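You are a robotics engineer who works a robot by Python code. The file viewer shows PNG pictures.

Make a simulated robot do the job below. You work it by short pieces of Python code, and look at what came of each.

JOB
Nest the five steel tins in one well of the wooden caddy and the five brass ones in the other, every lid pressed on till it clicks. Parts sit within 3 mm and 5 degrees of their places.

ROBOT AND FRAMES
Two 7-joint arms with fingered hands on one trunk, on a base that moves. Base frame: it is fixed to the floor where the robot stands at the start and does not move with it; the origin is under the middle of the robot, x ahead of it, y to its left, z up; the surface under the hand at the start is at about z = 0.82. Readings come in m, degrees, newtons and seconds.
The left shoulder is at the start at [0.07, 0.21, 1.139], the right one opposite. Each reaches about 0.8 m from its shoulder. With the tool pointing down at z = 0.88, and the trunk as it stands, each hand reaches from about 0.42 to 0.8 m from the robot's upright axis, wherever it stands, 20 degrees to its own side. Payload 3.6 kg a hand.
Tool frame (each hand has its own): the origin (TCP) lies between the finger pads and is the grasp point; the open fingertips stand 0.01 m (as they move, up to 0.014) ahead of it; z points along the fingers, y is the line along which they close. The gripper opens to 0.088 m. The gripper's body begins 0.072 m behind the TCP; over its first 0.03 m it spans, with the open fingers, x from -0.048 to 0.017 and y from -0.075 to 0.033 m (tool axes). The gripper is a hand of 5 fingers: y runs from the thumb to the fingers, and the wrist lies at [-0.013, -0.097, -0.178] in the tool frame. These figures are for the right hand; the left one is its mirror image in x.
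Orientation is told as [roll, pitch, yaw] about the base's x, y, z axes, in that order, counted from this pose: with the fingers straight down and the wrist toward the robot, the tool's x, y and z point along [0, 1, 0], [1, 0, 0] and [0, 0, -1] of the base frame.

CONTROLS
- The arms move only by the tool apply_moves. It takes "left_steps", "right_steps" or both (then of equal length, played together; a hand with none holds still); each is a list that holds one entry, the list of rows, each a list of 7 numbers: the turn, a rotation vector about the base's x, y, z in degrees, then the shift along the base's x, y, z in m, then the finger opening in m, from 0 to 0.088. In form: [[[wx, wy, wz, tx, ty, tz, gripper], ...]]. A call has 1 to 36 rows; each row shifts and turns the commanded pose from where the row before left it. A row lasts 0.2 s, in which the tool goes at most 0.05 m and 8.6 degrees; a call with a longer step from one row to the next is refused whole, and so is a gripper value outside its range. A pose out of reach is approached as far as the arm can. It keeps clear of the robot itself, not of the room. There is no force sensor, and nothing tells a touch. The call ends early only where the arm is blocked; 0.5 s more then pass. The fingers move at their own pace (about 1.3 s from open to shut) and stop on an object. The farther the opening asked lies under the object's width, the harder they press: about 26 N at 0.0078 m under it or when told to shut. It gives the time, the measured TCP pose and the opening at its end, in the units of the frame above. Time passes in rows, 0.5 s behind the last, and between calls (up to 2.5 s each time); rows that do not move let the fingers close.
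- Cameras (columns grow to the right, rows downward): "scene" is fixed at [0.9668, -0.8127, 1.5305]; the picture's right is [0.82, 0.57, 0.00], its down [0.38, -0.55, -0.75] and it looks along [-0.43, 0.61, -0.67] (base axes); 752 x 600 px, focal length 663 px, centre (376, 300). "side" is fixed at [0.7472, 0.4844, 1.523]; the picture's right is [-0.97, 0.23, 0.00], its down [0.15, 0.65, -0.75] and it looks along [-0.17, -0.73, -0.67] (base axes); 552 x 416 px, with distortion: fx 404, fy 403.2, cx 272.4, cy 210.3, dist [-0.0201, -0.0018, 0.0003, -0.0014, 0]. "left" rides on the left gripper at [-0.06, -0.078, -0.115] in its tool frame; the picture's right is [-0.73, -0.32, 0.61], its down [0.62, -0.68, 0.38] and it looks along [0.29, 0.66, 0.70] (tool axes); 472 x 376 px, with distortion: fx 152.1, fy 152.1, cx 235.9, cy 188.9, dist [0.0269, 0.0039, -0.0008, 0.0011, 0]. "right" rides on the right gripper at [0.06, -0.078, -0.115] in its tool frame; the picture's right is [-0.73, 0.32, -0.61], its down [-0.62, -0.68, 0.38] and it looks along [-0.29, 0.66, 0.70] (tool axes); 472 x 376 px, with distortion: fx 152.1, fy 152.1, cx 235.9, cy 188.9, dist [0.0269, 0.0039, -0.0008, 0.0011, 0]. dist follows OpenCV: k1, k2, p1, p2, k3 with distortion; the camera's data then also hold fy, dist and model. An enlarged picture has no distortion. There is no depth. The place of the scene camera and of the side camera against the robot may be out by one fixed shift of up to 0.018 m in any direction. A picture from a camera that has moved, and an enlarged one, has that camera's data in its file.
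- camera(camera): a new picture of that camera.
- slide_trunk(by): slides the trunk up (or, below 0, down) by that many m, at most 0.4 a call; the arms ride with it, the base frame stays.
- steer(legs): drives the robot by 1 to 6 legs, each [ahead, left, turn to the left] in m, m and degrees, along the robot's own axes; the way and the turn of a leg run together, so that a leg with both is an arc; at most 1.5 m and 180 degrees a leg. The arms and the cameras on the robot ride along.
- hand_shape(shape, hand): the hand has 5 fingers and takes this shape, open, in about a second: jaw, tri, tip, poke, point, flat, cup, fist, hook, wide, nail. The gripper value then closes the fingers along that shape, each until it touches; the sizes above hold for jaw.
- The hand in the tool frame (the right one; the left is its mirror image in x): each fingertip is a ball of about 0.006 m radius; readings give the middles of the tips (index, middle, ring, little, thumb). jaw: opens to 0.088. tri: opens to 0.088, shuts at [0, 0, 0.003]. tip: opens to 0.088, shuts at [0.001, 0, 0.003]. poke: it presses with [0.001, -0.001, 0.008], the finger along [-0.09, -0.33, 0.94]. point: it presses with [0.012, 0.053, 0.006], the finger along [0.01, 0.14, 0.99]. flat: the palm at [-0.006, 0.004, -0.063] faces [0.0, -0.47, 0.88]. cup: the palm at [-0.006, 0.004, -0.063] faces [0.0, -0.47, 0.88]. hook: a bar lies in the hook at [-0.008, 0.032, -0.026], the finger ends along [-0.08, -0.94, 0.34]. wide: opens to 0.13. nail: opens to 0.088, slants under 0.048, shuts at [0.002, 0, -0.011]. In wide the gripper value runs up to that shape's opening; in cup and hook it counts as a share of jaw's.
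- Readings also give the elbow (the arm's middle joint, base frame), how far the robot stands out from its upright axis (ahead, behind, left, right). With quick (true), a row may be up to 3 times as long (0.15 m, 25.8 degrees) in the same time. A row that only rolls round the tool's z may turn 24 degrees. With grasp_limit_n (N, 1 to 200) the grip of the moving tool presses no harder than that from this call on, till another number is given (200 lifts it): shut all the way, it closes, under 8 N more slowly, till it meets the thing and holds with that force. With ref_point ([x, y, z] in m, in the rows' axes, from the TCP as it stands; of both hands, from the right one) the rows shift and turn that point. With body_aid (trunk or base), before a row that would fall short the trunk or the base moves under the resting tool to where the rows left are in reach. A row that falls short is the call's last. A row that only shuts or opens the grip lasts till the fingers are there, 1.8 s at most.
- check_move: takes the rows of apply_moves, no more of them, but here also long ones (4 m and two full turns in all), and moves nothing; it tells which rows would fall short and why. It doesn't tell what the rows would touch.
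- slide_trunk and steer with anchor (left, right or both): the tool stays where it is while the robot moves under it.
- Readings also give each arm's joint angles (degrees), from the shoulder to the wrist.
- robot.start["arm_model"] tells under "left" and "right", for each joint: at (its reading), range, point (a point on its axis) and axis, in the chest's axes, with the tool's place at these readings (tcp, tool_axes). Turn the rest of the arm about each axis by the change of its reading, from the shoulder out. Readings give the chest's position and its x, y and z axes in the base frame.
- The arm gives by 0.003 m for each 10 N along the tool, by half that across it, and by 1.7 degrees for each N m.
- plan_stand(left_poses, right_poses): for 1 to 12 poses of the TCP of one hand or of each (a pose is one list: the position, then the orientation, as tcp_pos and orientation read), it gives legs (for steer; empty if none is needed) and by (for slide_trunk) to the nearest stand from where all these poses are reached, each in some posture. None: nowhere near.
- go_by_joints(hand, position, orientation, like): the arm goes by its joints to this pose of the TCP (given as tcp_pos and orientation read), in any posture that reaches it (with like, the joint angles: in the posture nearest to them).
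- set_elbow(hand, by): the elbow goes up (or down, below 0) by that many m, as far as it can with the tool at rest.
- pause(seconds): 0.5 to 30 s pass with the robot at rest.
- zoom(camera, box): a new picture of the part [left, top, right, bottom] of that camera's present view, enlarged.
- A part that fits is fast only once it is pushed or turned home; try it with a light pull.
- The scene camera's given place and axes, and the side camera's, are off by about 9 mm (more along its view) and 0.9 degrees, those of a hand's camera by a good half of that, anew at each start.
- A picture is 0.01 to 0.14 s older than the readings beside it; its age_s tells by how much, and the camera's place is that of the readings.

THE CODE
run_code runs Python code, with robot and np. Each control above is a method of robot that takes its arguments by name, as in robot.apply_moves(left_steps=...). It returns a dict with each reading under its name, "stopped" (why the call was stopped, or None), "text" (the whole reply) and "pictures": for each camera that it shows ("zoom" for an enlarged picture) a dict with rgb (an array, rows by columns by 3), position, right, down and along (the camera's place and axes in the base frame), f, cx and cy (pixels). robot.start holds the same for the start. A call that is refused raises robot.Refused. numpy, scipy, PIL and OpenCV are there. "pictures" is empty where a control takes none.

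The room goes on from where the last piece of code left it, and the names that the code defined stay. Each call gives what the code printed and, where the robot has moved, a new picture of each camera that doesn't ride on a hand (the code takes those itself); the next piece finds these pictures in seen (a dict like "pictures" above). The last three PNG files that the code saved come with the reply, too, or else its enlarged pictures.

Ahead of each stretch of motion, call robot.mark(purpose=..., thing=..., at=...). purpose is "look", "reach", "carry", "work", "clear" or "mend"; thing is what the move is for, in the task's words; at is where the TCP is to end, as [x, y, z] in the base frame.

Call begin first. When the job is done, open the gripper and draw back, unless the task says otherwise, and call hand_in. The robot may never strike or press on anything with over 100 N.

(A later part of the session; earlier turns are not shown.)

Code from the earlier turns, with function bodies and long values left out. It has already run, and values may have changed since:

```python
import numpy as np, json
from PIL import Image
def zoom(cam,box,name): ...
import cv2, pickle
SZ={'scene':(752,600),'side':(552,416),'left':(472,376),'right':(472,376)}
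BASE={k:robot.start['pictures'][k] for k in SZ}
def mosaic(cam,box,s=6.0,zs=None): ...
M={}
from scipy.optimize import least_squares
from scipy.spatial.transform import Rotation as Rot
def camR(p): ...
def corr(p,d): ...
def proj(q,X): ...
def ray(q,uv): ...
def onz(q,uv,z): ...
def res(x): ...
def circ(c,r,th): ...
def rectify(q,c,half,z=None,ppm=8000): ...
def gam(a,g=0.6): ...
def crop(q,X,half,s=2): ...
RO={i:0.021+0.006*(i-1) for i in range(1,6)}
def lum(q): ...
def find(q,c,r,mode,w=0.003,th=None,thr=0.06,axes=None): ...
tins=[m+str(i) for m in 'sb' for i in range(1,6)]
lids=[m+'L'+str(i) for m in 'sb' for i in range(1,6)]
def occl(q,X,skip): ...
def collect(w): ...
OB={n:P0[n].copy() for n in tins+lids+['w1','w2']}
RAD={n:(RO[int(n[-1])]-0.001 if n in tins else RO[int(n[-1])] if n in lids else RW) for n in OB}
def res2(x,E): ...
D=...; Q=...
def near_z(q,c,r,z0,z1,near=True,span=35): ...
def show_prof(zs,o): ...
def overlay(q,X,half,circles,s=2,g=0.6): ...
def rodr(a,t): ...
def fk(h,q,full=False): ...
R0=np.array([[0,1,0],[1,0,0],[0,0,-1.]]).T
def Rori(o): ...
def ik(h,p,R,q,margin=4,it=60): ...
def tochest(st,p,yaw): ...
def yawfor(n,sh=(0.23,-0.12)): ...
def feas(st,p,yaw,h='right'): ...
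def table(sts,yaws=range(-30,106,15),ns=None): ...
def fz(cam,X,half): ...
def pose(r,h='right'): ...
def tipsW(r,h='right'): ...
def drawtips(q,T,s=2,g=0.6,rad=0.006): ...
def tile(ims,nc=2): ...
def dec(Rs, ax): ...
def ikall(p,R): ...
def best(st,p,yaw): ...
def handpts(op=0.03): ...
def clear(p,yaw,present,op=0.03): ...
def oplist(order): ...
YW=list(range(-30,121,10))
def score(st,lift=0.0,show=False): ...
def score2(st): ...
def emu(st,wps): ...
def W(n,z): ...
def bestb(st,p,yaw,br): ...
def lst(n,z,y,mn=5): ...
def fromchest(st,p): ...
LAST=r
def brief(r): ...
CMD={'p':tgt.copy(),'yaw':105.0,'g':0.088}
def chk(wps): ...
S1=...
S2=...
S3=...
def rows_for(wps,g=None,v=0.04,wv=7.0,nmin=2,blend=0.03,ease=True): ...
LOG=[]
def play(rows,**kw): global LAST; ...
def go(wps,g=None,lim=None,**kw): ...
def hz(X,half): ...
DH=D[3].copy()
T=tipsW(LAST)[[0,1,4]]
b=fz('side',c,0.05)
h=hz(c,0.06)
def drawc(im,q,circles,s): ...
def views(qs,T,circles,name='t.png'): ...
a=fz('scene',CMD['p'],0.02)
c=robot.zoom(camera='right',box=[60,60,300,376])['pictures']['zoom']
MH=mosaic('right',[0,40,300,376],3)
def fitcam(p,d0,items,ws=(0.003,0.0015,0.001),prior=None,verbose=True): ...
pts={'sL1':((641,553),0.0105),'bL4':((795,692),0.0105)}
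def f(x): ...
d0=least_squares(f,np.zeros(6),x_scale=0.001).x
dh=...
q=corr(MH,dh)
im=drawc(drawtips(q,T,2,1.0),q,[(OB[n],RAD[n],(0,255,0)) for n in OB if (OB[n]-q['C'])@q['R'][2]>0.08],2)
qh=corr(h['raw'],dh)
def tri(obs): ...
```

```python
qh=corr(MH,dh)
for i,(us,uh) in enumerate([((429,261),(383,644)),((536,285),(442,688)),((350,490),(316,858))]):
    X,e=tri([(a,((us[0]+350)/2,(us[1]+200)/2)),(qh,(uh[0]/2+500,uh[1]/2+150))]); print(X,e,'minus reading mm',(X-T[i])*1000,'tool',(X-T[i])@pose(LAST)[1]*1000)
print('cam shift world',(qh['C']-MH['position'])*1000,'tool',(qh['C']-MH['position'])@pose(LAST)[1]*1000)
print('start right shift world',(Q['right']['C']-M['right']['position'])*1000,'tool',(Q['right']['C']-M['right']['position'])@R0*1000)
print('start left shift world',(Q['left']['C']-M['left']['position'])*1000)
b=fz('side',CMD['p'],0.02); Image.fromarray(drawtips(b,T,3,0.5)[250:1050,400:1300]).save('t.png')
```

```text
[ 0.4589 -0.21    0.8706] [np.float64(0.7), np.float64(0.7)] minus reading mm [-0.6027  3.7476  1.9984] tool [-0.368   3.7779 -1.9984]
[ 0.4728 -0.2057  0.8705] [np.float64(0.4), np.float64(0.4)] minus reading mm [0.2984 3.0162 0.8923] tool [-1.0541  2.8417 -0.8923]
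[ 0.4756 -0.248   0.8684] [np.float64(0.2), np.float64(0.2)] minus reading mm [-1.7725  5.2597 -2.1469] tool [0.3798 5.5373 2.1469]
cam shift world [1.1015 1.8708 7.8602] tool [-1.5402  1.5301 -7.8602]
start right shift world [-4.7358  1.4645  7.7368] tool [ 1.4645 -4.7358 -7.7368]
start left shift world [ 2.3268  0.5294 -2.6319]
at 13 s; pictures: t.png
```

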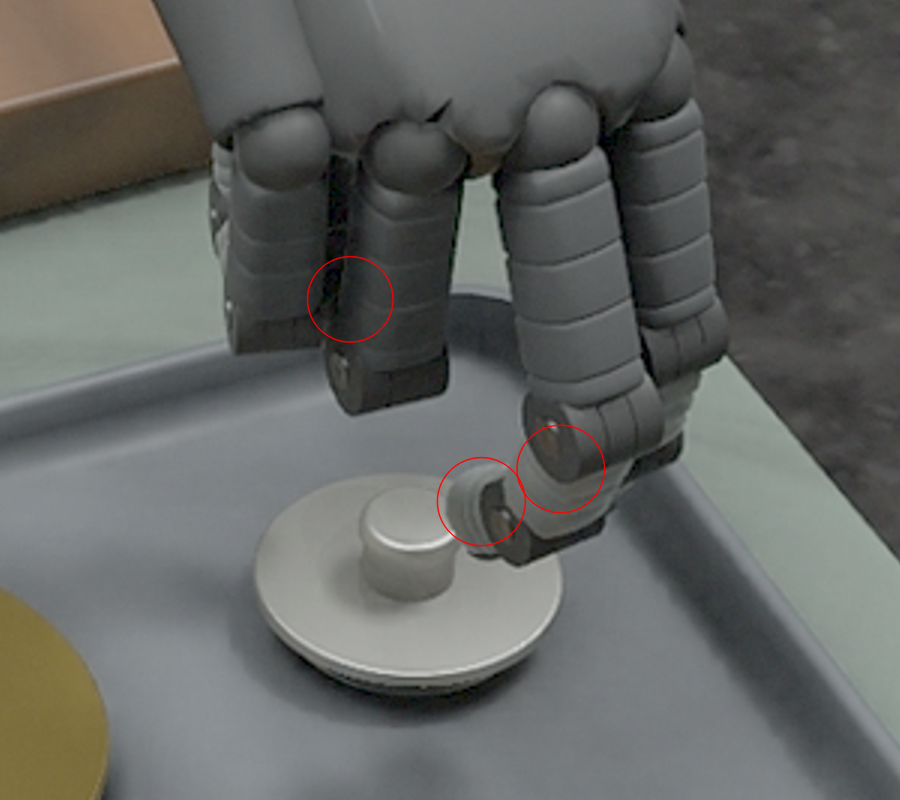

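```python
OFF=np.array([-0.0013,0.0045,0.0012])   # picture world = command + OFF
go([(W('sL1',0.8448)-OFF,105)],g=0.030,v=0.015)
play([[0,0,0,0,0,0,0.0]])
def look(c=None,half=0.04,circles=(),tips=True):
    global a,b,h
    c=CMD['p']+OFF-[0,0,0.008] if c is None else c
    a=fz('scene',c,half); b=fz('side',c,half); h=hz(c,half*1.1)
    T=tipsW(LAST)[[0,1,4]]+[-0.0007,0.0035,0.0013] if tips else []
    views([a,b,h],T,circles)
DH=dh.copy()
look(circles=[(OB['sL1'],0.0215,(0,255,0))],tips=False)
```

```text
t 14.4 stop None tcp [0.4742, -0.2381, 0.8433] [0.0, 0.0, 104.7] w 0.0312 q [24.4, 88.5, -94.5, 101.5, 157.3, -25.7, -138.9] chest [0.1414, 0.0261, 1.3299]
  tips [[0.0071, 0.0208, 0.0035], [-0.0079, 0.0211, 0.0027], [-0.0002, -0.0219, 0.0016]]
  cmd [ 0.474  -0.2381  0.8436] 105.0 meas-cmd mm [ 0.2 -0.  -0.3] 4 rows
t 16.0 stop None tcp [0.4744, -0.238, 0.8433] [0.0, 0.0, 104.7] w 0.007 q [24.4, 88.5, -94.5, 101.5, 157.2, -25.7, -138.8] chest [0.1415, 0.026, 1.3299]
  tips [[0.0085, 0.007, 0.0026], [-0.0093, 0.0048, 0.0034], [0.0002, -0.0098, 0.0007]]
  cmd [ 0.474  -0.2381  0.8436] 105.0 meas-cmd mm [ 0.4  0.1 -0.3] 1 rows
at 16 s; pictures: scene, side, t.png
```

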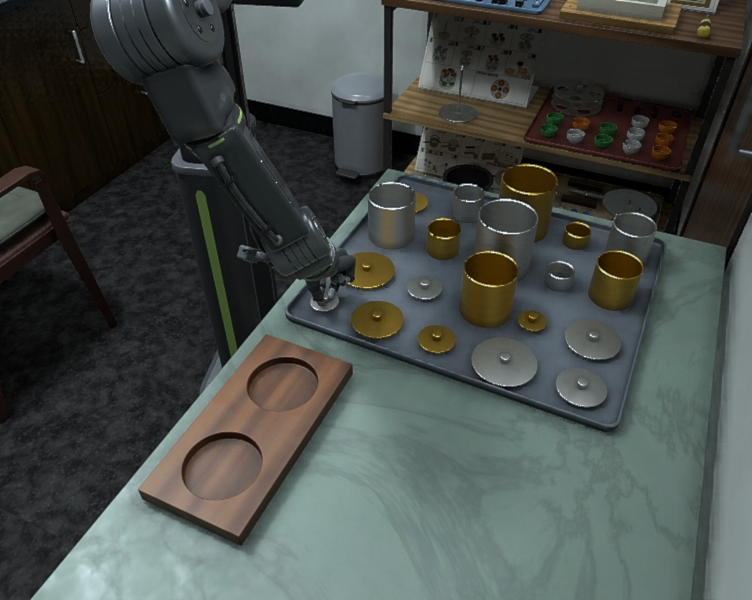

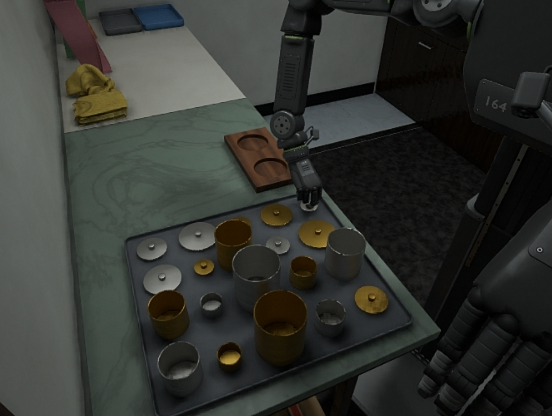

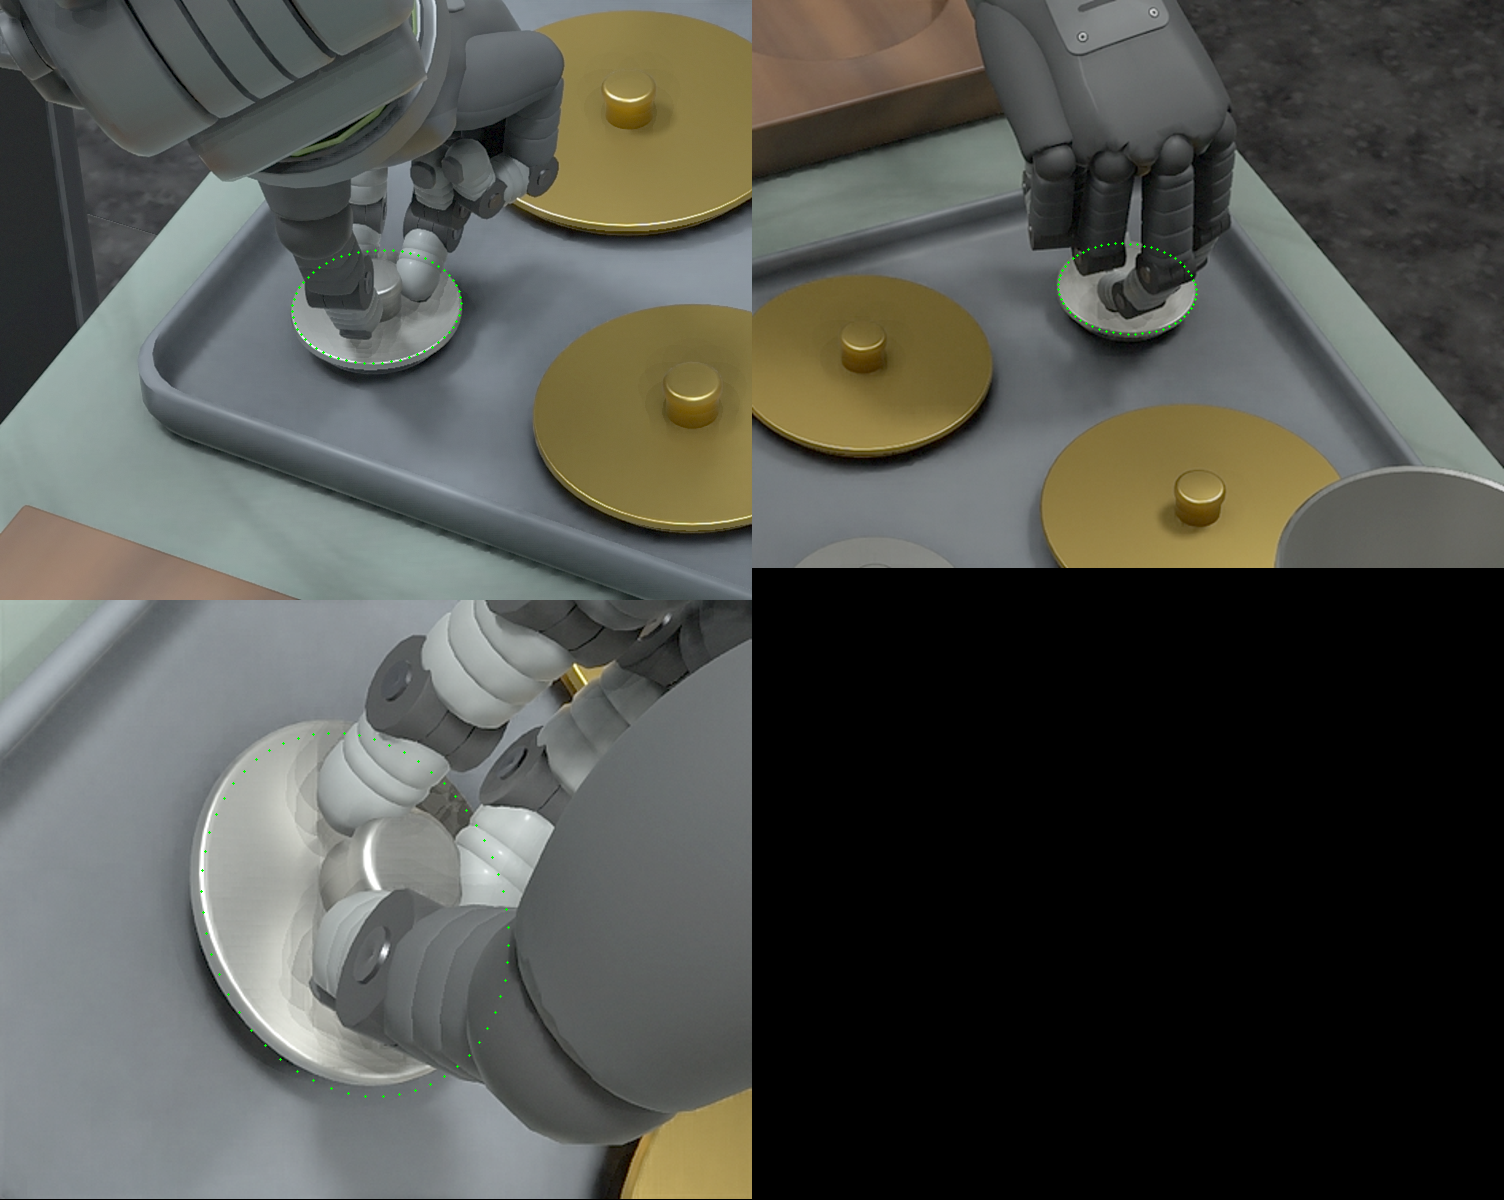

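```python
def handov(qs,op):
    H=handpts(op); X=CMD['p']+OFF+H[:,:3]@Rori([0,0,CMD['yaw']]).T; ims=[]
    for q in qs:
        s=752/q['rgb'].shape[1]; im=drawtips(q,[],s); mk=np.zeros(im.shape[:2],np.uint8)
        for x,rr in zip(X,H[:,3]):
            u,v=proj(q,x)*s; cv2.circle(mk,(int(u),int(v)),int(rr*q['f']*s/np.linalg.norm(x-q['C'])),255,-1)
        im[cv2.Canny(mk,50,100)>0]=(255,0,0); ims.append(im)
    return tile(ims)
c=CMD['p']+[0,0,0.06]
Image.fromarray(handov([fz('scene',c,0.12),fz('side',c,0.12)],0.007)).save('t2.png')
def lidpts(q,c,n,R,w,near='ridge'):
    ex=np.cross([0,1,0],n); ex/=np.linalg.norm(ex); ey=np.cross(n,ex)
    d=q['C']-c; a0=np.arctan2(d@ey,d@ex); out=[]
    uv,_,_=find(q,c,R,'edge',w,th=a0+np.pi+np.radians(np.linspace(-92,92,70)),axes=(ex,ey)); out.append((uv,0.0,R))
    if near=='ridge': uv,_,_=find(q,c,R,'ridge',w,th=a0+np.radians(np.linspace(-55,55,40)),axes=(ex,ey),thr=0.05); out.append((uv,0.0003,R))
    else:
        uv,_,_=find(q,c-0.0021*n,R,'edge',w,th=a0+np.radians(np.linspace(-75,75,60)),axes=(ex,ey)); out.append((uv,-0.0021,R))
    return out
def nrm(t): n=np.array([t[0],t[1],1.]); return n/np.linalg.norm(n)
def cres(q,uv,c,n,R):
    d=ray(q,uv); t=((c-q['C'])@n)/(d@n); return np.linalg.norm(q['C']+d*t[:,None]-c,axis=1)-R
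def fitlid(qs,c0,R,t0=(0,0),ws=(0.003,0.0015,0.0008),tp=0.05,zp=0.005,wts=None):
    x=np.r_[c0,t0]; x0=x.copy(); wts=wts or [1]*len(qs)
    for w in ws:
        E=[(q,k,e) for q,k in zip(qs,wts) for e in lidpts(q,x[:3],nrm(x[3:]),R,w) if len(e[0])]
        def f(x):
            n=nrm(x[3:]); return np.concatenate([k*cres(q,uv,x[:3]+dz*n,n,r)/0.00015 for q,k,(uv,dz,r) in E]+[(x-x0)/[.005,.005,zp,tp,tp]*3])
        s=least_squares(f,x,loss='cauchy',x_scale=[.001]*3+[.02]*2); x=s.x
    print('lid',x[:3],'tilt deg',np.round(np.degrees(x[3:]),1),'inl',(abs(s.fun)<1.5).sum(),'/',len(s.fun))
    return x
x=fitlid([a,b],OB['sL1'],0.0215); print((x[:3]-OB['sL1'])*1000,(x[:3]-CMD['p'])*1000)
xh=fitlid([h],OB['sL1'],0.0215); print((xh[:3]-x[:3])*1000,'in tool',(xh[:3]-pose(LAST)[0])@pose(LAST)[1]*1000)
```

```text
lid [ 0.4729 -0.2341  0.836 ] tilt deg [ 0.7 -0.6] inl 107 / 152
[ 0.2643 -0.5329  0.8516] [-1.0357  3.9671 -7.6269]
lid [ 0.4717 -0.2305  0.8324] tilt deg [-0.2 -0.4] inl 60 / 80
[-1.2538  3.6526 -3.53  ] in tool [ 0.717   7.9813 10.8569]
at 16 s; pictures: t2.png
```

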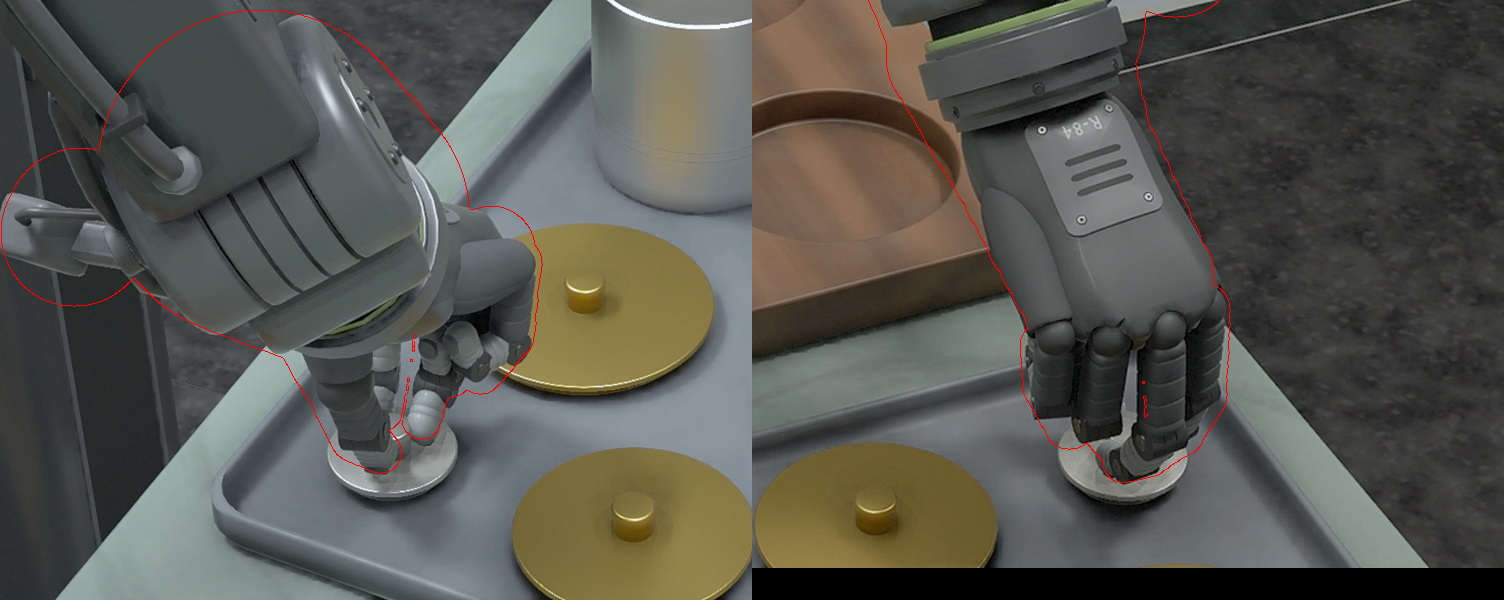

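```python
LO=x[:3]-CMD['p']     # lid top centre = command + LO
tg=W('s1',0.869)-LO
robot.mark(purpose='carry',thing='smallest steel lid onto its tin',at=[float(v) for v in W('s1',0.858)-LO])
go([(np.r_[CMD['p'][:2],0.975],105),(np.r_[tg[:2],0.975],105),(tg,105)],blend=[0.07,0.035])
look(circles=[(OB['s1'],0.0208,(0,255,0))],tips=False)
x=fitlid([a,b],CMD['p']+LO,0.0215); print('lid-tin',(x[:3]-OB['s1'])*1000,'lid-cmd',(x[:3]-CMD['p'])*1000)
views([a,b,h],[],[(OB['s1'],0.0208,(0,255,0)),(x[:3],0.0215,(255,0,0))])
```

```text
t 20.1 stop None tcp [0.7482, 0.008, 0.8776] [0.0, 0.0, 104.7] w 0.0 q [44.0, 38.7, -53.0, 52.9, 98.6, -65.9, -86.5] chest [0.1445, 0.0274, 1.3265]
  tips [[0.0069, -0.0007, 0.0021], [-0.0085, -0.0075, -0.0028], [-0.0002, 0.006, -0.0037]]
  cmd [0.7515 0.0089 0.8766] 105.0 meas-cmd mm [-3.3 -0.9  1. ] 17 rows
lid [0.7521 0.0145 0.8706] tilt deg [-0.3  4.4] inl 39 / 74
lid-tin [ 1.6371  1.6046 15.5778] lid-cmd [ 0.6015  5.5716 -6.01  ]
at 20 s; pictures: scene, side, t.png
```

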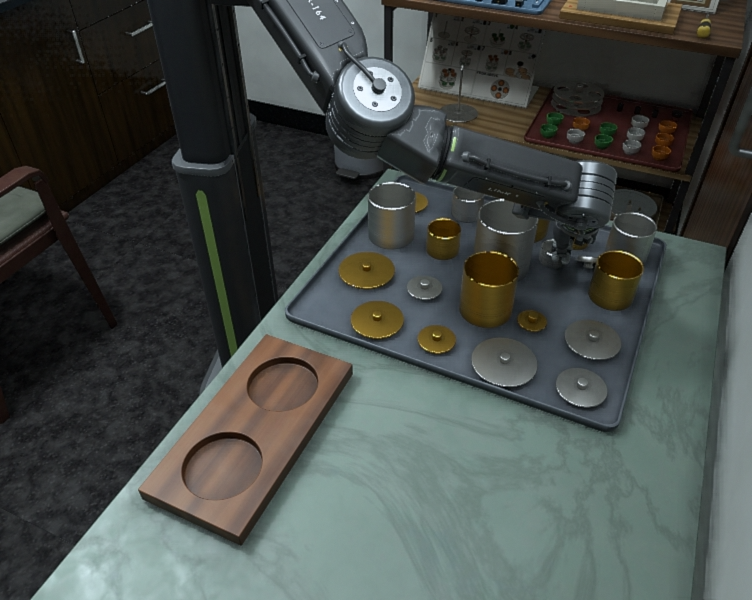

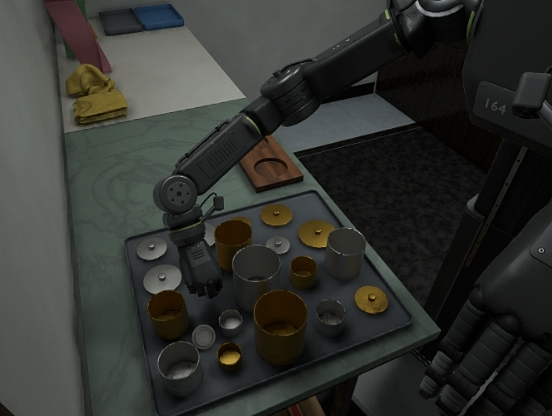

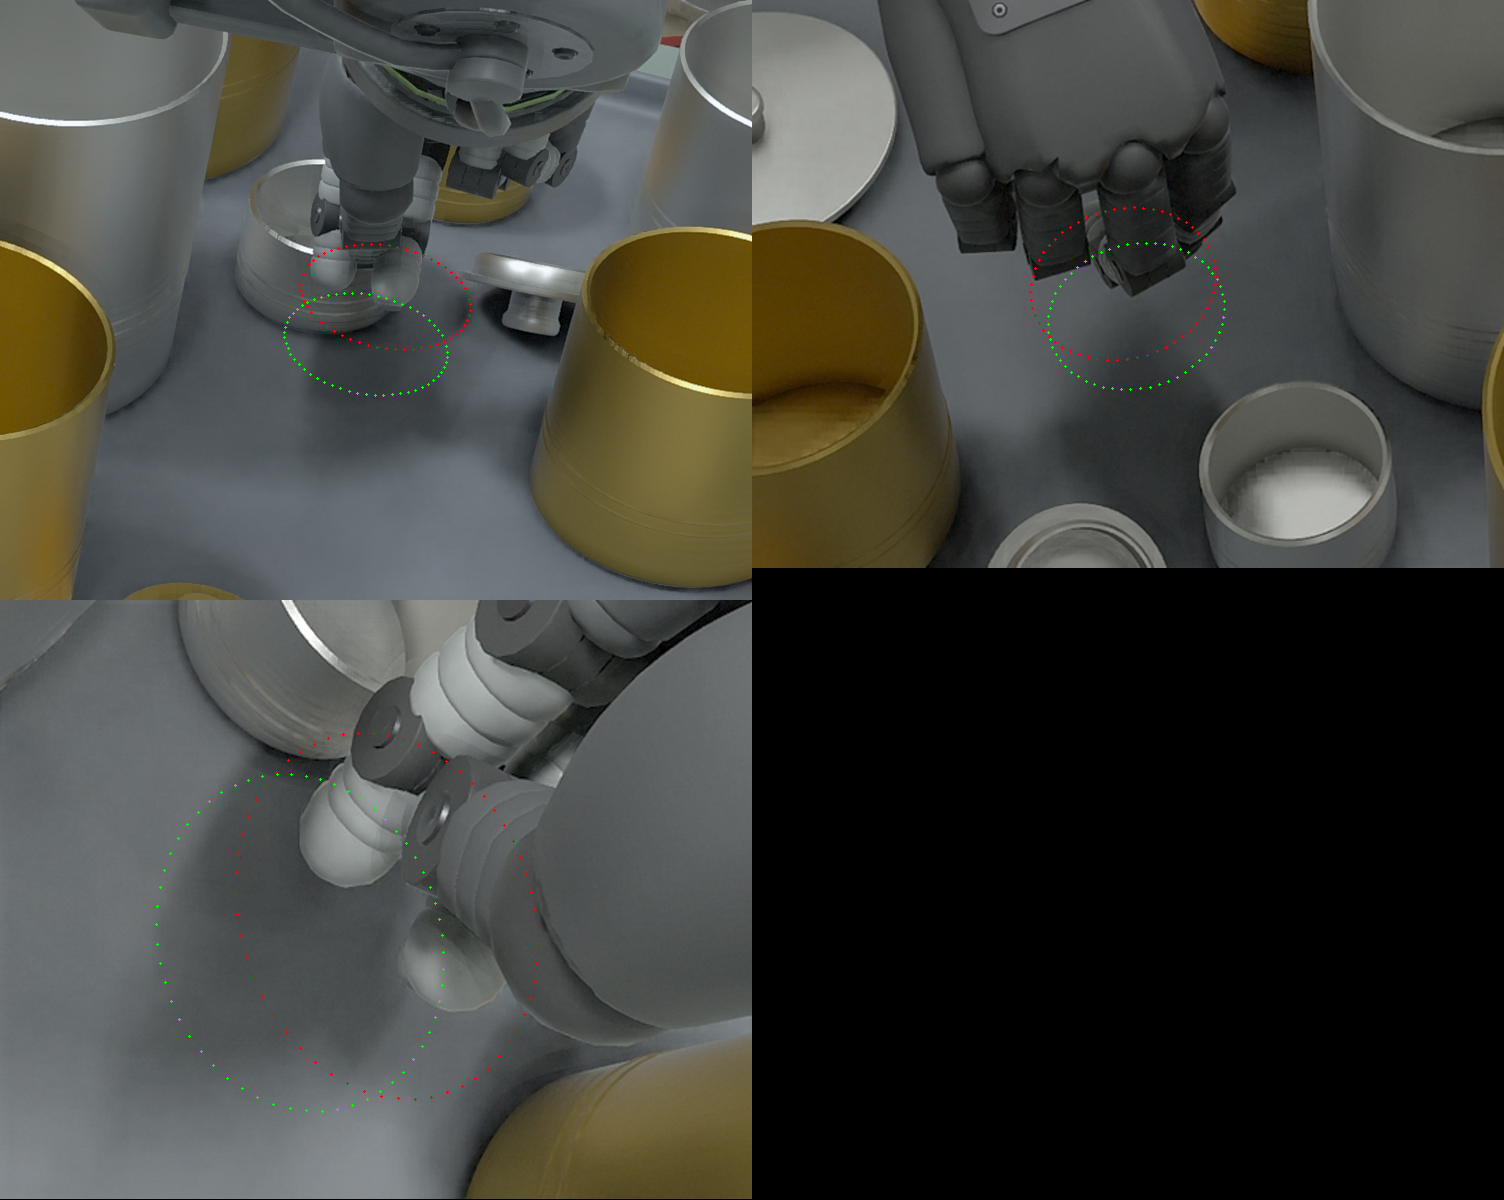

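```python
c=np.array([0.745,0.06,0.845])
a=fz('scene',c,0.07); b=fz('side',c,0.05); b2=fz('side',[0.70,0.03,0.86],0.2)
Image.fromarray(drawtips(b,[],2,0.55)).save('t.png')
Image.fromarray(drawc(drawtips(b2,[],2.4,0.55),b2,[(OB[n],RAD[n],(0,255,0)) for n in OB],2.4)).save('t2.png')
a2=fz('scene',[0.79,0.05,0.84],0.02)
Image.fromarray(drawtips(a2,[],1.5,0.6)).save('t3.png')
```

```text
at 20 s; pictures: t.png, t2.png, t3.png
```

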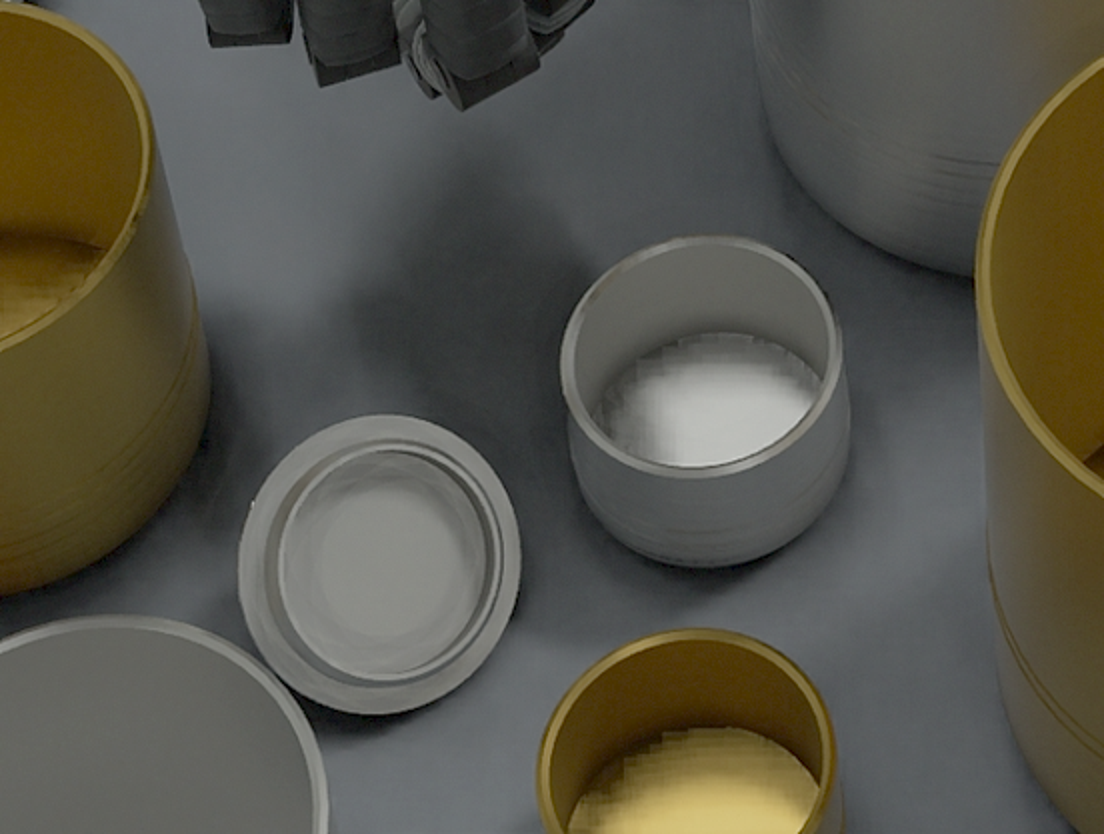

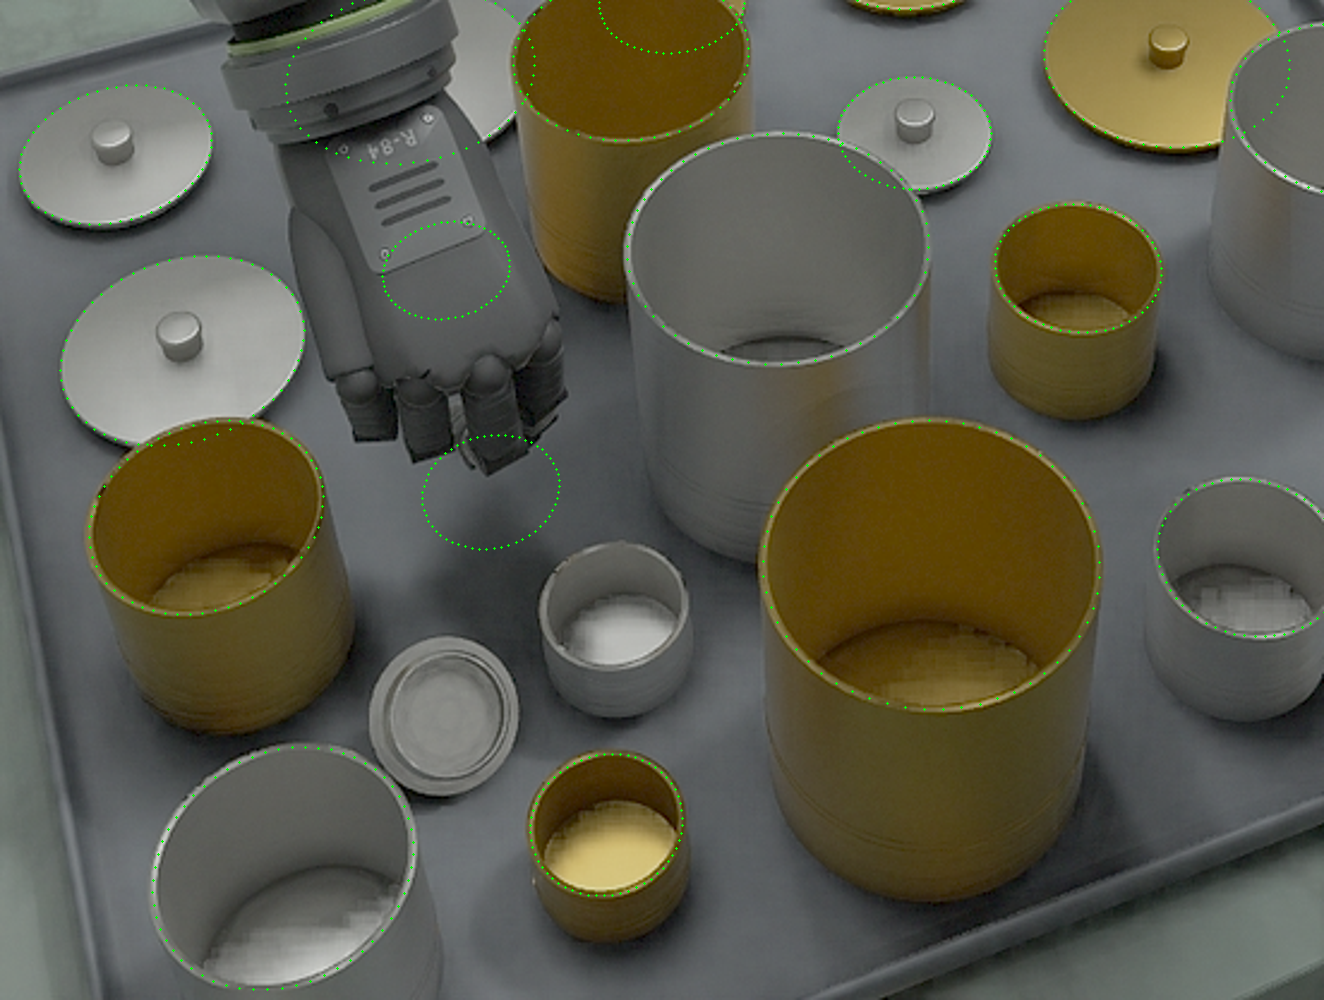

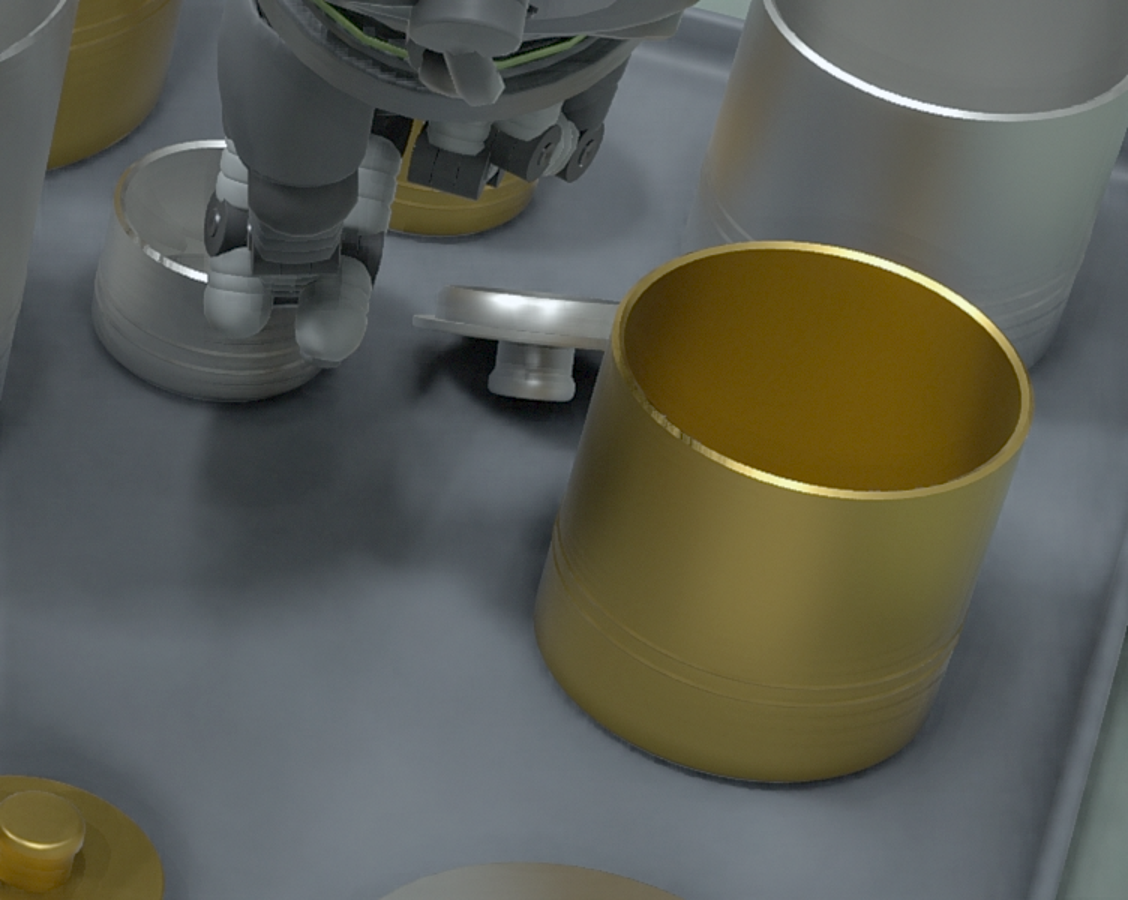

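```python
# hand camera in the tool frame
def camtool(p):
    Rt=np.array([[-0.73,0.32,-0.61],[-0.62,-0.68,0.38],[-0.29,0.66,0.70]])
    Rt=camR(BASE['right'])@Rori(robot.start['right_orientation'])
    q=dict(p); q['R']=Rot.from_rotvec(np.radians([0.15,0.08,0.36])).as_matrix()@Rt; q['C']=np.array([0.06,-0.078,-0.115])+MT; return q
MT=np.array([-0.0024,-0.00275,-0.0065])
qt=camtool(h['raw']); s=752/472
def onx(q,uv,x):
    d=ray(q,np.array(uv,float)); return q['C']+d*(x-q['C'][0])/d[0]
print('grasp: thumb IP',onx(qt,np.array((372,350))/s,0.0085),'index DIP',onx(qt,np.array((397,80))/s,0.0145),'index tip',onx(qt,np.array((360,192))/s,0.0085),'thumb tip',onx(qt,np.array((365,338))/s,0.0),'middle DIP',onx(qt,np.array((513,163))/s,-0.002))
print('pred tips',proj(qt,np.array([[0.0085,0.007,0.0026],[-0.0093,0.0048,0.0034],[0.0002,-0.0098,0.0007]]))*s)
print('shut: index tip',onx(qt,np.array((350,235))/s,0.0069),'middle',onx(qt,np.array((452,358))/s,-0.0085),'thumb IP',onx(qt,np.array((435,212))/s,0.0085),'index DIP',onx(qt,np.array((383,130))/s,0.013))
print('pred',proj(qt,np.array(LAST['right_fingertips'])[[0,1,4]])*s)
# moved tin
def fittin(qs,c0,r,ws=(0.004,0.002,0.001),zp=0.0003,verbose=True):
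    x=np.array(c0,float); x0=x.copy()
    for w in ws:
        E=[(q,find(q,x,r,'ridge',w)[0]) for q in qs]; E=[e for e in E if len(e[1])]
        f=lambda x: np.concatenate([cres(q,uv,x,np.array([0,0,1.]),r)/0.00015 for q,uv in E]+[[(x[2]-x0[2])/zp*5]])
        s=least_squares(f,x,loss='cauchy',x_scale=.001); x=s.x
    if verbose: print('tin',x,'inl',(abs(s.fun)<1.5).sum(),'/',len(s.fun))
    return x
c=onz(b,np.array((701,358))/2,0.855); print(c)
OB['s1']=fittin([b],c,RAD['s1'])
print('flipped lid',tri([(b,np.array((379,564))/2),(a2,np.array((540,335))/1.5)]))
for n in ['b1','b3','s3','s5','b5']: print(n,(fittin([b2],OB[n],RAD[n],verbose=False)-OB[n])*1000)
OPS=oplist(['b1','b2','b3','b4','b5','s1','s2','s3','s4','s5'])
print('          ',' '.join('%3d'%y for y in YW))
for nm,p,pr in OPS[:15]:
    print('%10s'%nm,' '.join('%3d'%min(99,clear(p,y,pr,0.022)[0]*1000) for y in YW))
```

```text
grasp: thumb IP [ 0.0085 -0.0205 -0.0165] index DIP [ 0.0145  0.0146 -0.0061] index tip [0.0085 0.0066 0.004 ] thumb tip [ 0.     -0.0078  0.0046] middle DIP [-0.002   0.0145 -0.0082]
pred tips [[367.9549 185.8638]
 [469.5001 292.0378]
 [376.6001 344.6584]]
shut: index tip [0.0069 0.0018 0.0049] middle [-0.0085 -0.0059 -0.0001] thumb IP [ 0.0085 -0.0041 -0.0168] index DIP [ 0.013   0.0085 -0.0054]
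pred [[355.1778 245.4485]
 [462.0149 365.0998]
 [453.1697 221.8114]]
[0.7205 0.0623 0.855 ]
tin [0.7204 0.0605 0.8532] inl 55 / 71
flipped lid (array([0.7742, 0.0774, 0.8408]), [np.float64(0.4), np.float64(0.4)])
b1 [ 0.1472 -0.1471 -0.0067]
b3 [ 0.4161 -0.24   -0.0058]
s3 [0.0212 0.0969 0.0062]
s5 [-0.2066  0.0759 -0.0172]
b5 [-0.0367  0.0709  0.0069]
           -30 -20 -10   0  10  20  30  40  50  60  70  80  90 100 110 120
  pick bL1  -1  -7 -12 -16 -17 -17 -16 -12  -7   0   5  12  18  17  13   9
   lid  b1  13   7   3   0  -1  -1   1   4   6   5   4   5   8  11  12  15
   into b2  17  15  12   7   4   3   5   8  10   6   4   5   7  12  17  18
  pick bL2  43  48  44  40  36  31  27  23  21  17  13  11  11  13  17  15
   lid  b2  17  15  12   7   4   3   5   8  10   7   6   6   9  14  17  18
   into b3  56  60  65  69  66  61  57  53  49  46  45  44  41  38  38  39
  pick bL3  14  11  10  11  14  18  19  20  21  22  21  16  12  10   9  10
   lid  b3  61  65  69  70  67  64  60  57  54  51  50  49  48  47  46  47
   into b4  34  39  45  50  54  48  43  38  33  29  26  25  21  18  16  16
  pick bL4  77  76  81  89  86  83  79  75  74  74  76  80  77  75  74  76
   lid  b4  37  42  47  52  54  49  45  40  37  33  31  30  29  26  24  24
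   into b5  35  34  35  37  40  42  43  46  47  43  40  37  35  34  35  37
  pick bL5  30  37  39  46  52  48  44  39  34  30  28  26  21  17  15  16
   lid  b5  46  47  47  49  52  53  54  56  53  49  46  44  42  42  42  44
   well w2  99  99  99  99  99  99  99  99  99  99  99  99  99  99  99  99
at 20 s; pictures: none, as the robot has not moved
```

```python
OB['s1']=fittin([b],np.r_[0.7205,0.0623,0.855],RAD['s1'],zp=1e-6)
CMD={'p':CMD['p'].copy(),'o':np.array([0,0,105.]),'g':0.0}
PIT=-4.0
def ori(y): return np.array([0,PIT,y],float) if np.isscalar(y) else np.array(y,float)
def path_for(wps,g=None,v=0.04,wv=7.0,nmin=2,blend=0.03,ease=True):
    P=[np.r_[CMD['p'],CMD['o'],CMD['g']]]
    gs=g if isinstance(g,(list,tuple)) else [CMD['g'] if g is None else g]*len(wps)
    for (p,y),gg in zip(wps,gs): P.append(np.r_[p,ori(y),gg])
    P=np.array(P,float); pts=[P[0]]
    for i in range(1,len(P)-1):
        a,b=P[i-1]-P[i],P[i+1]-P[i]; la,lb=np.linalg.norm(a[:3]),np.linalg.norm(b[:3])
        bl=blend[i-1] if isinstance(blend,(list,tuple)) else blend
        d=min(bl,la*.5,lb*.5)
        A=P[i]+a*d/max(la,1e-9); B=P[i]+b*d/max(lb,1e-9)
        for t in np.linspace(0,1,12): pts.append((1-t)**2*A+2*t*(1-t)*P[i]+t*t*B)
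    pts.append(P[-1]); pts=np.array(pts)
    Rr=Rot.from_euler('xyz',pts[:,3:6],degrees=True)
    dl=np.diff(pts,axis=0); ang=np.maximum(np.degrees((Rr[1:]*Rr[:-1].inv()).magnitude()),np.linalg.norm(dl[:,3:6],axis=1))
    c=np.maximum(np.linalg.norm(dl[:,:3],axis=1)/v,ang/wv)+1e-9
    s=np.r_[0,np.cumsum(c)]; L=s[-1]
    if ease:
        n=max(nmin,int(np.ceil(L+2)) if L>2 else int(np.ceil(L*2)))
        w=np.minimum(1,np.minimum(np.arange(n)+.5,n-np.arange(n)-.5)/2.0)
    else:
        n=max(nmin,int(np.ceil(L))); w=np.ones(n)
    u=np.r_[0,np.cumsum(w)]/w.sum()*L
    return np.stack([np.interp(u,s,pts[:,k]) for k in range(7)],1)
def torows(Z_):
    Rr=Rot.from_euler('xyz',Z_[:,3:6],degrees=True); w=(Rr[1:]*Rr[:-1].inv()).as_rotvec(degrees=True); d=np.diff(Z_[:,:3],axis=0)
    return [[*map(float,w[i]),*map(float,d[i]),float(np.clip(Z_[i+1,6],0,0.088))] for i in range(len(d))]
def playZ(Z_,**kw):
    global LAST
    rows=torows(Z_); r=robot.apply_moves(right_steps=[rows],**kw); LAST=r
    CMD.update(p=Z_[-1,:3].copy(),o=Z_[-1,3:6].copy(),g=float(Z_[-1,6]))
    brief(r); print('  cmd',CMD['p'],CMD['o'],'meas-cmd mm',np.round((np.array(r['right_tcp_pos'])-CMD['p'])*1000,1),len(rows),'rows')
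    if r['stopped']: print(r['text'])
    LOG.append((dict(CMD),r)); return r
PRES=set(tins)
def pathclear(Z_,skip=(),held=None):
    """least clearance of hand (and of a held cylinder: radius, depth under the TCP) from the standing tins"""
    best_=(1,None,None); hb=(1,None,None)
    Zi=np.concatenate([np.linspace(a,b,4,endpoint=False) for a,b in zip(Z_[:-1],Z_[1:])]+[Z_[-1:]])
    for z in Zi:
        H=handpts(max(z[6],0.012)); X=z[:3]+OFF+H[:,:3]@Rori(z[3:6]).T
        for n in PRES-set(skip):
            rr=RO[int(n[-1])]+0.0005
            dr=np.linalg.norm(X[:,:2]-OB[n][:2],axis=1)-rr; dz=X[:,2]-OB[n][2]
            d=(np.hypot(np.maximum(dr,0),np.maximum(dz,0))+np.minimum(np.maximum(dr,dz),0)-H[:,3]).min()
            if d<best_[0]: best_=(round(d,4),n,z[:3])
            if held:
                dr=np.linalg.norm(z[:2]+OFF[:2]-OB[n][:2])-rr-held[0]; dz=z[2]+OFF[2]-held[1]-OB[n][2]
                d=np.hypot(max(dr,0),max(dz,0))+min(max(dr,dz),0)
                if d<hb[0]: hb=(round(d,4),n,z[:3])
    return best_,hb
def go(wps,g=None,lim=None,skip=(),held=None,dry=False,mn=0.002,**kw):
    Z_=path_for(wps,g,**kw); cl=pathclear(Z_,skip,held); print('clear',cl[0],cl[1] if held else '')
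    t=robot.check_move(right_steps=[torows(Z_)])['text'].split('\nright fingertips')[0]
    if dry or 'every row' not in t or cl[0][0]<mn or cl[1][0]<mn:
        print('NOT MOVED:',t,len(Z_)-1,'rows'); 
        if dry: return Z_
        raise RuntimeError('path not safe')
    return playZ(Z_,**({} if lim is None else dict(grasp_limit_n=lim)))
def grip(g,lim=None,n=1):
    z=np.r_[CMD['p'],CMD['o'],CMD['g']]; Z_=np.array([z]*(n+1)); Z_[1:,6]=g
    return playZ(Z_,**({} if lim is None else dict(grasp_limit_n=lim)))
def handpose(items=None,s=3,box=(60,60,300,376)):
    """true TCP in the picture world, from the hand camera's view of the known parts"""
    MH=mosaic('right',list(box),s); p,R=pose(LAST)
    q0=camtool(MH); Rc=q0['R']@R.T; C=CMD['p']+OFF+R@q0['C']
    p0=dict(MH,position=C,right=Rc[0],down=Rc[1],along=Rc[2])
    its=[]
    for n in (items or STAND):
        if (OB[n]-C)@Rc[2]>0.05 and np.linalg.norm(OB[n]-C)<0.45: its.append((OB[n],RAD[n],'ridge' if n in tins else 'edge',n in lids))
    d=fitcam(p0,np.zeros(6),its,ws=(0.004,0.002,0.001,0.0007),prior=np.r_[[0.0015]*3,[0.003]*3]); q=corr(p0,d)
    Rt=q['R'].T@q0['R']; tcp=q['C']-Rt@q0['C']
    print('true tcp',tcp,'-cmd mm',np.round((tcp-CMD['p'])*1000,1),'-reading',np.round((tcp-p)*1000,1))
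    im=drawc(drawtips(q,[],1,0.8),q,[(c,r,(0,255,0)) for c,r,_,_ in its],1); Image.fromarray(im).save('hp.png')
    return tcp,Rt,q
STAND=set(tins+lids+['w1','w2'])-{'sL1'}
robot.mark(purpose='reach',thing='knob of the smallest brass lid',at=[float(v) for v in W('bL1',0.844)])
go([(W('bL1',0.866)-OFF,90)],g=0.028,v=0.035)
tcp,Rt,qh=handpose()
```

```text
tin [0.7204 0.0618 0.855 ] inl 50 / 70
clear (np.float64(0.0158), 'b3', array([ 0.7523, -0.0131,  0.8742])) 
t 22.1 stop None tcp [0.7533, -0.1, 0.8647] [0.0, -4.0, 90.1] w 0.0258 q [32.7, 50.1, -45.4, 54.1, 110.4, -60.1, -90.7] chest [0.1444, 0.0269, 1.3267]
  tips [[0.0068, 0.02, 0.0029], [-0.0074, 0.019, 0.0032], [0.0001, -0.0206, 0.0036]]
  cmd [ 0.7554 -0.0997  0.8648] [ 0. -4. 90.] meas-cmd mm [-2.1 -0.3 -0.1] 6 rows
fit [-0.0381 -0.1616 -0.1395] [-1.6012  0.2976 -2.0054] n 477 med 0.552658450162227
true tcp [ 0.7527 -0.0971  0.8664] -cmd mm [-2.6  2.6  1.6] -reading [-0.6  2.9  1.7]
at 22 s; pictures: scene, side, hp.png
```

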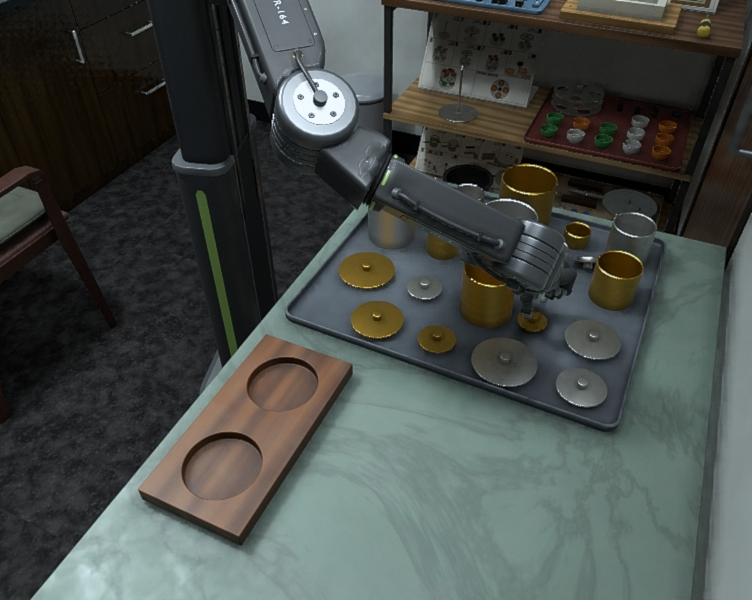

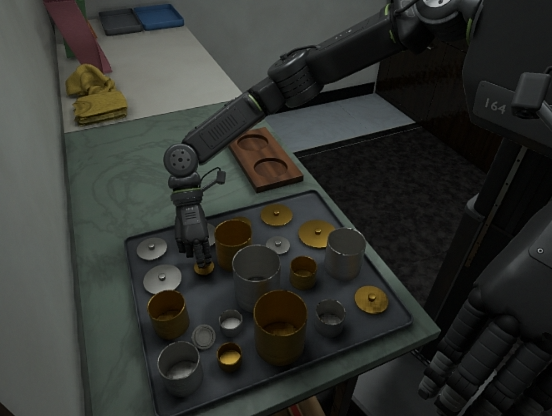

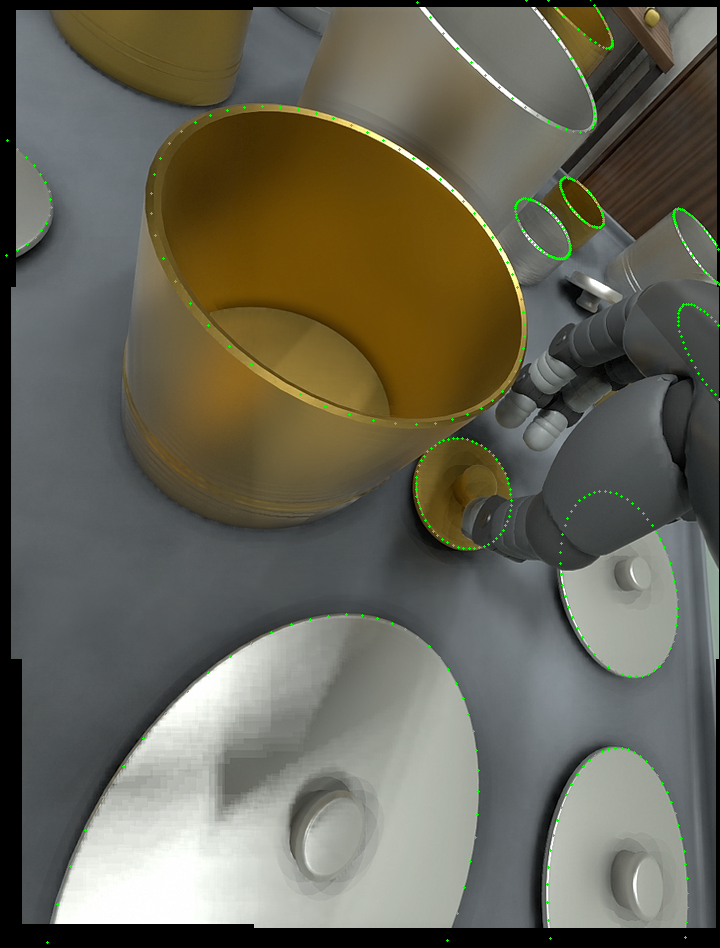

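```python
OFF=tcp-CMD['p']
go([(W('bL1',0.8440)+[0,-0.0008,0]-OFF,90)],g=0.026,v=0.012)
grip(0.0,lim=8)
def circum(r):
    P=np.array(r['right_fingertips'])[[0,1,4]]; A=2*(P[1:,:2]-P[0,:2]); B=(P[1:,:2]**2).sum(1)-(P[0,:2]**2).sum(); c=np.linalg.solve(A,B)
    return np.round(c*1000,1),round(np.linalg.norm(P[0,:2]-c)*1000,1)
print(circum(LAST))
def hz(X,half):
    """zoom of the hand camera about world point X, posed by command + OFF"""
    R=Rori(CMD['o']); t=CMD['p']+OFF; q=camtool(BASE['right']); W_,H_=SZ['right']
    Y=q['R']@(R.T@(np.array(X)-t)-q['C']); x,y=Y[:2]/Y[2]; r2=x*x+y*y; kk=1+0.0269*r2+0.0039*r2*r2
    u,v=q['cx']+q['f']*x*kk,q['cy']+q['f']*y*kk
    hw=max(W_/12,half/Y[2]*q['f']); hh=hw*H_/W_
    u=min(max(u,hw),W_-hw); v=min(max(v,hh),H_-hh)
    p=robot.zoom(camera='right',box=[int(round(u-hw)),int(round(v-hh)),int(round(u+hw)),int(round(v+hh))])['pictures']['zoom']
    q=camtool(p); q['C']=t+R@q['C']; q['R']=q['R']@R.T; q.update(position=q['C'],right=q['R'][0],down=q['R'][1],along=q['R'][2]); return q
def look(c=None,half=0.04,circles=(),hh=None):
    global a,b,h
    c=CMD['p']+OFF-[0,0,0.008] if c is None else c
    a=fz('scene',c,half); b=fz('side',c,half); h=hz(c,hh or half*1.1)
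    views([a,b,h],[],circles)
look(circles=[(OB['bL1'],0.0215,(0,255,0))])
x=fitlid([a,b],OB['bL1'],0.0215); print('moved',(x[:3]-OB['bL1'])*1000,'tool',(x[:3]-CMD['p']-OFF)@Rori(CMD['o'])*1000)
xh=fitlid([h],OB['bL1'],0.0215); print((xh[:3]-x[:3])*1000)
```

```text
clear (np.float64(0.0176), 'b4', array([ 0.7567, -0.0987,  0.8424])) 
t 23.4 stop None tcp [0.7561, -0.0986, 0.8434] [0.1, -4.0, 90.1] w 0.0257 q [33.7, 46.1, -45.1, 47.2, 110.1, -60.7, -95.0] chest [0.1417, 0.029, 1.328]
  tips [[0.0076, 0.019, 0.0033], [-0.0066, 0.0193, 0.0032], [0.0001, -0.0206, 0.0036]]
  cmd [ 0.7567 -0.0987  0.8424] [ 0. -4. 90.] meas-cmd mm [-0.6  0.1  1. ] 4 rows
t 24.2 stop None tcp [0.7561, -0.0985, 0.8438] [0.1, -4.0, 90.2] w 0.006 q [33.7, 46.2, -45.2, 47.3, 109.9, -60.7, -94.8] chest [0.1415, 0.0292, 1.3279]
  tips [[0.008, 0.0091, 0.004], [-0.0068, 0.0105, 0.0039], [-0.0002, -0.0124, 0.0029]]
  cmd [ 0.7567 -0.0987  0.8424] [ 0. -4. 90.] meas-cmd mm [-0.6  0.2  1.4] 1 rows
(array([-0.3, -0. ]), np.float64(12.4))
lid [ 0.7544 -0.0948  0.8356] tilt deg [1.6 0.6] inl 69 / 113
moved [0.3174 0.4957 0.5061] tool [-0.3174  0.7075  8.4571]
lid [ 0.754  -0.0955  0.8352] tilt deg [-1.9 -3.6] inl 57 / 79
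[-0.3534 -0.7023 -0.4576]
at 24 s; pictures: scene, side, t.png
```

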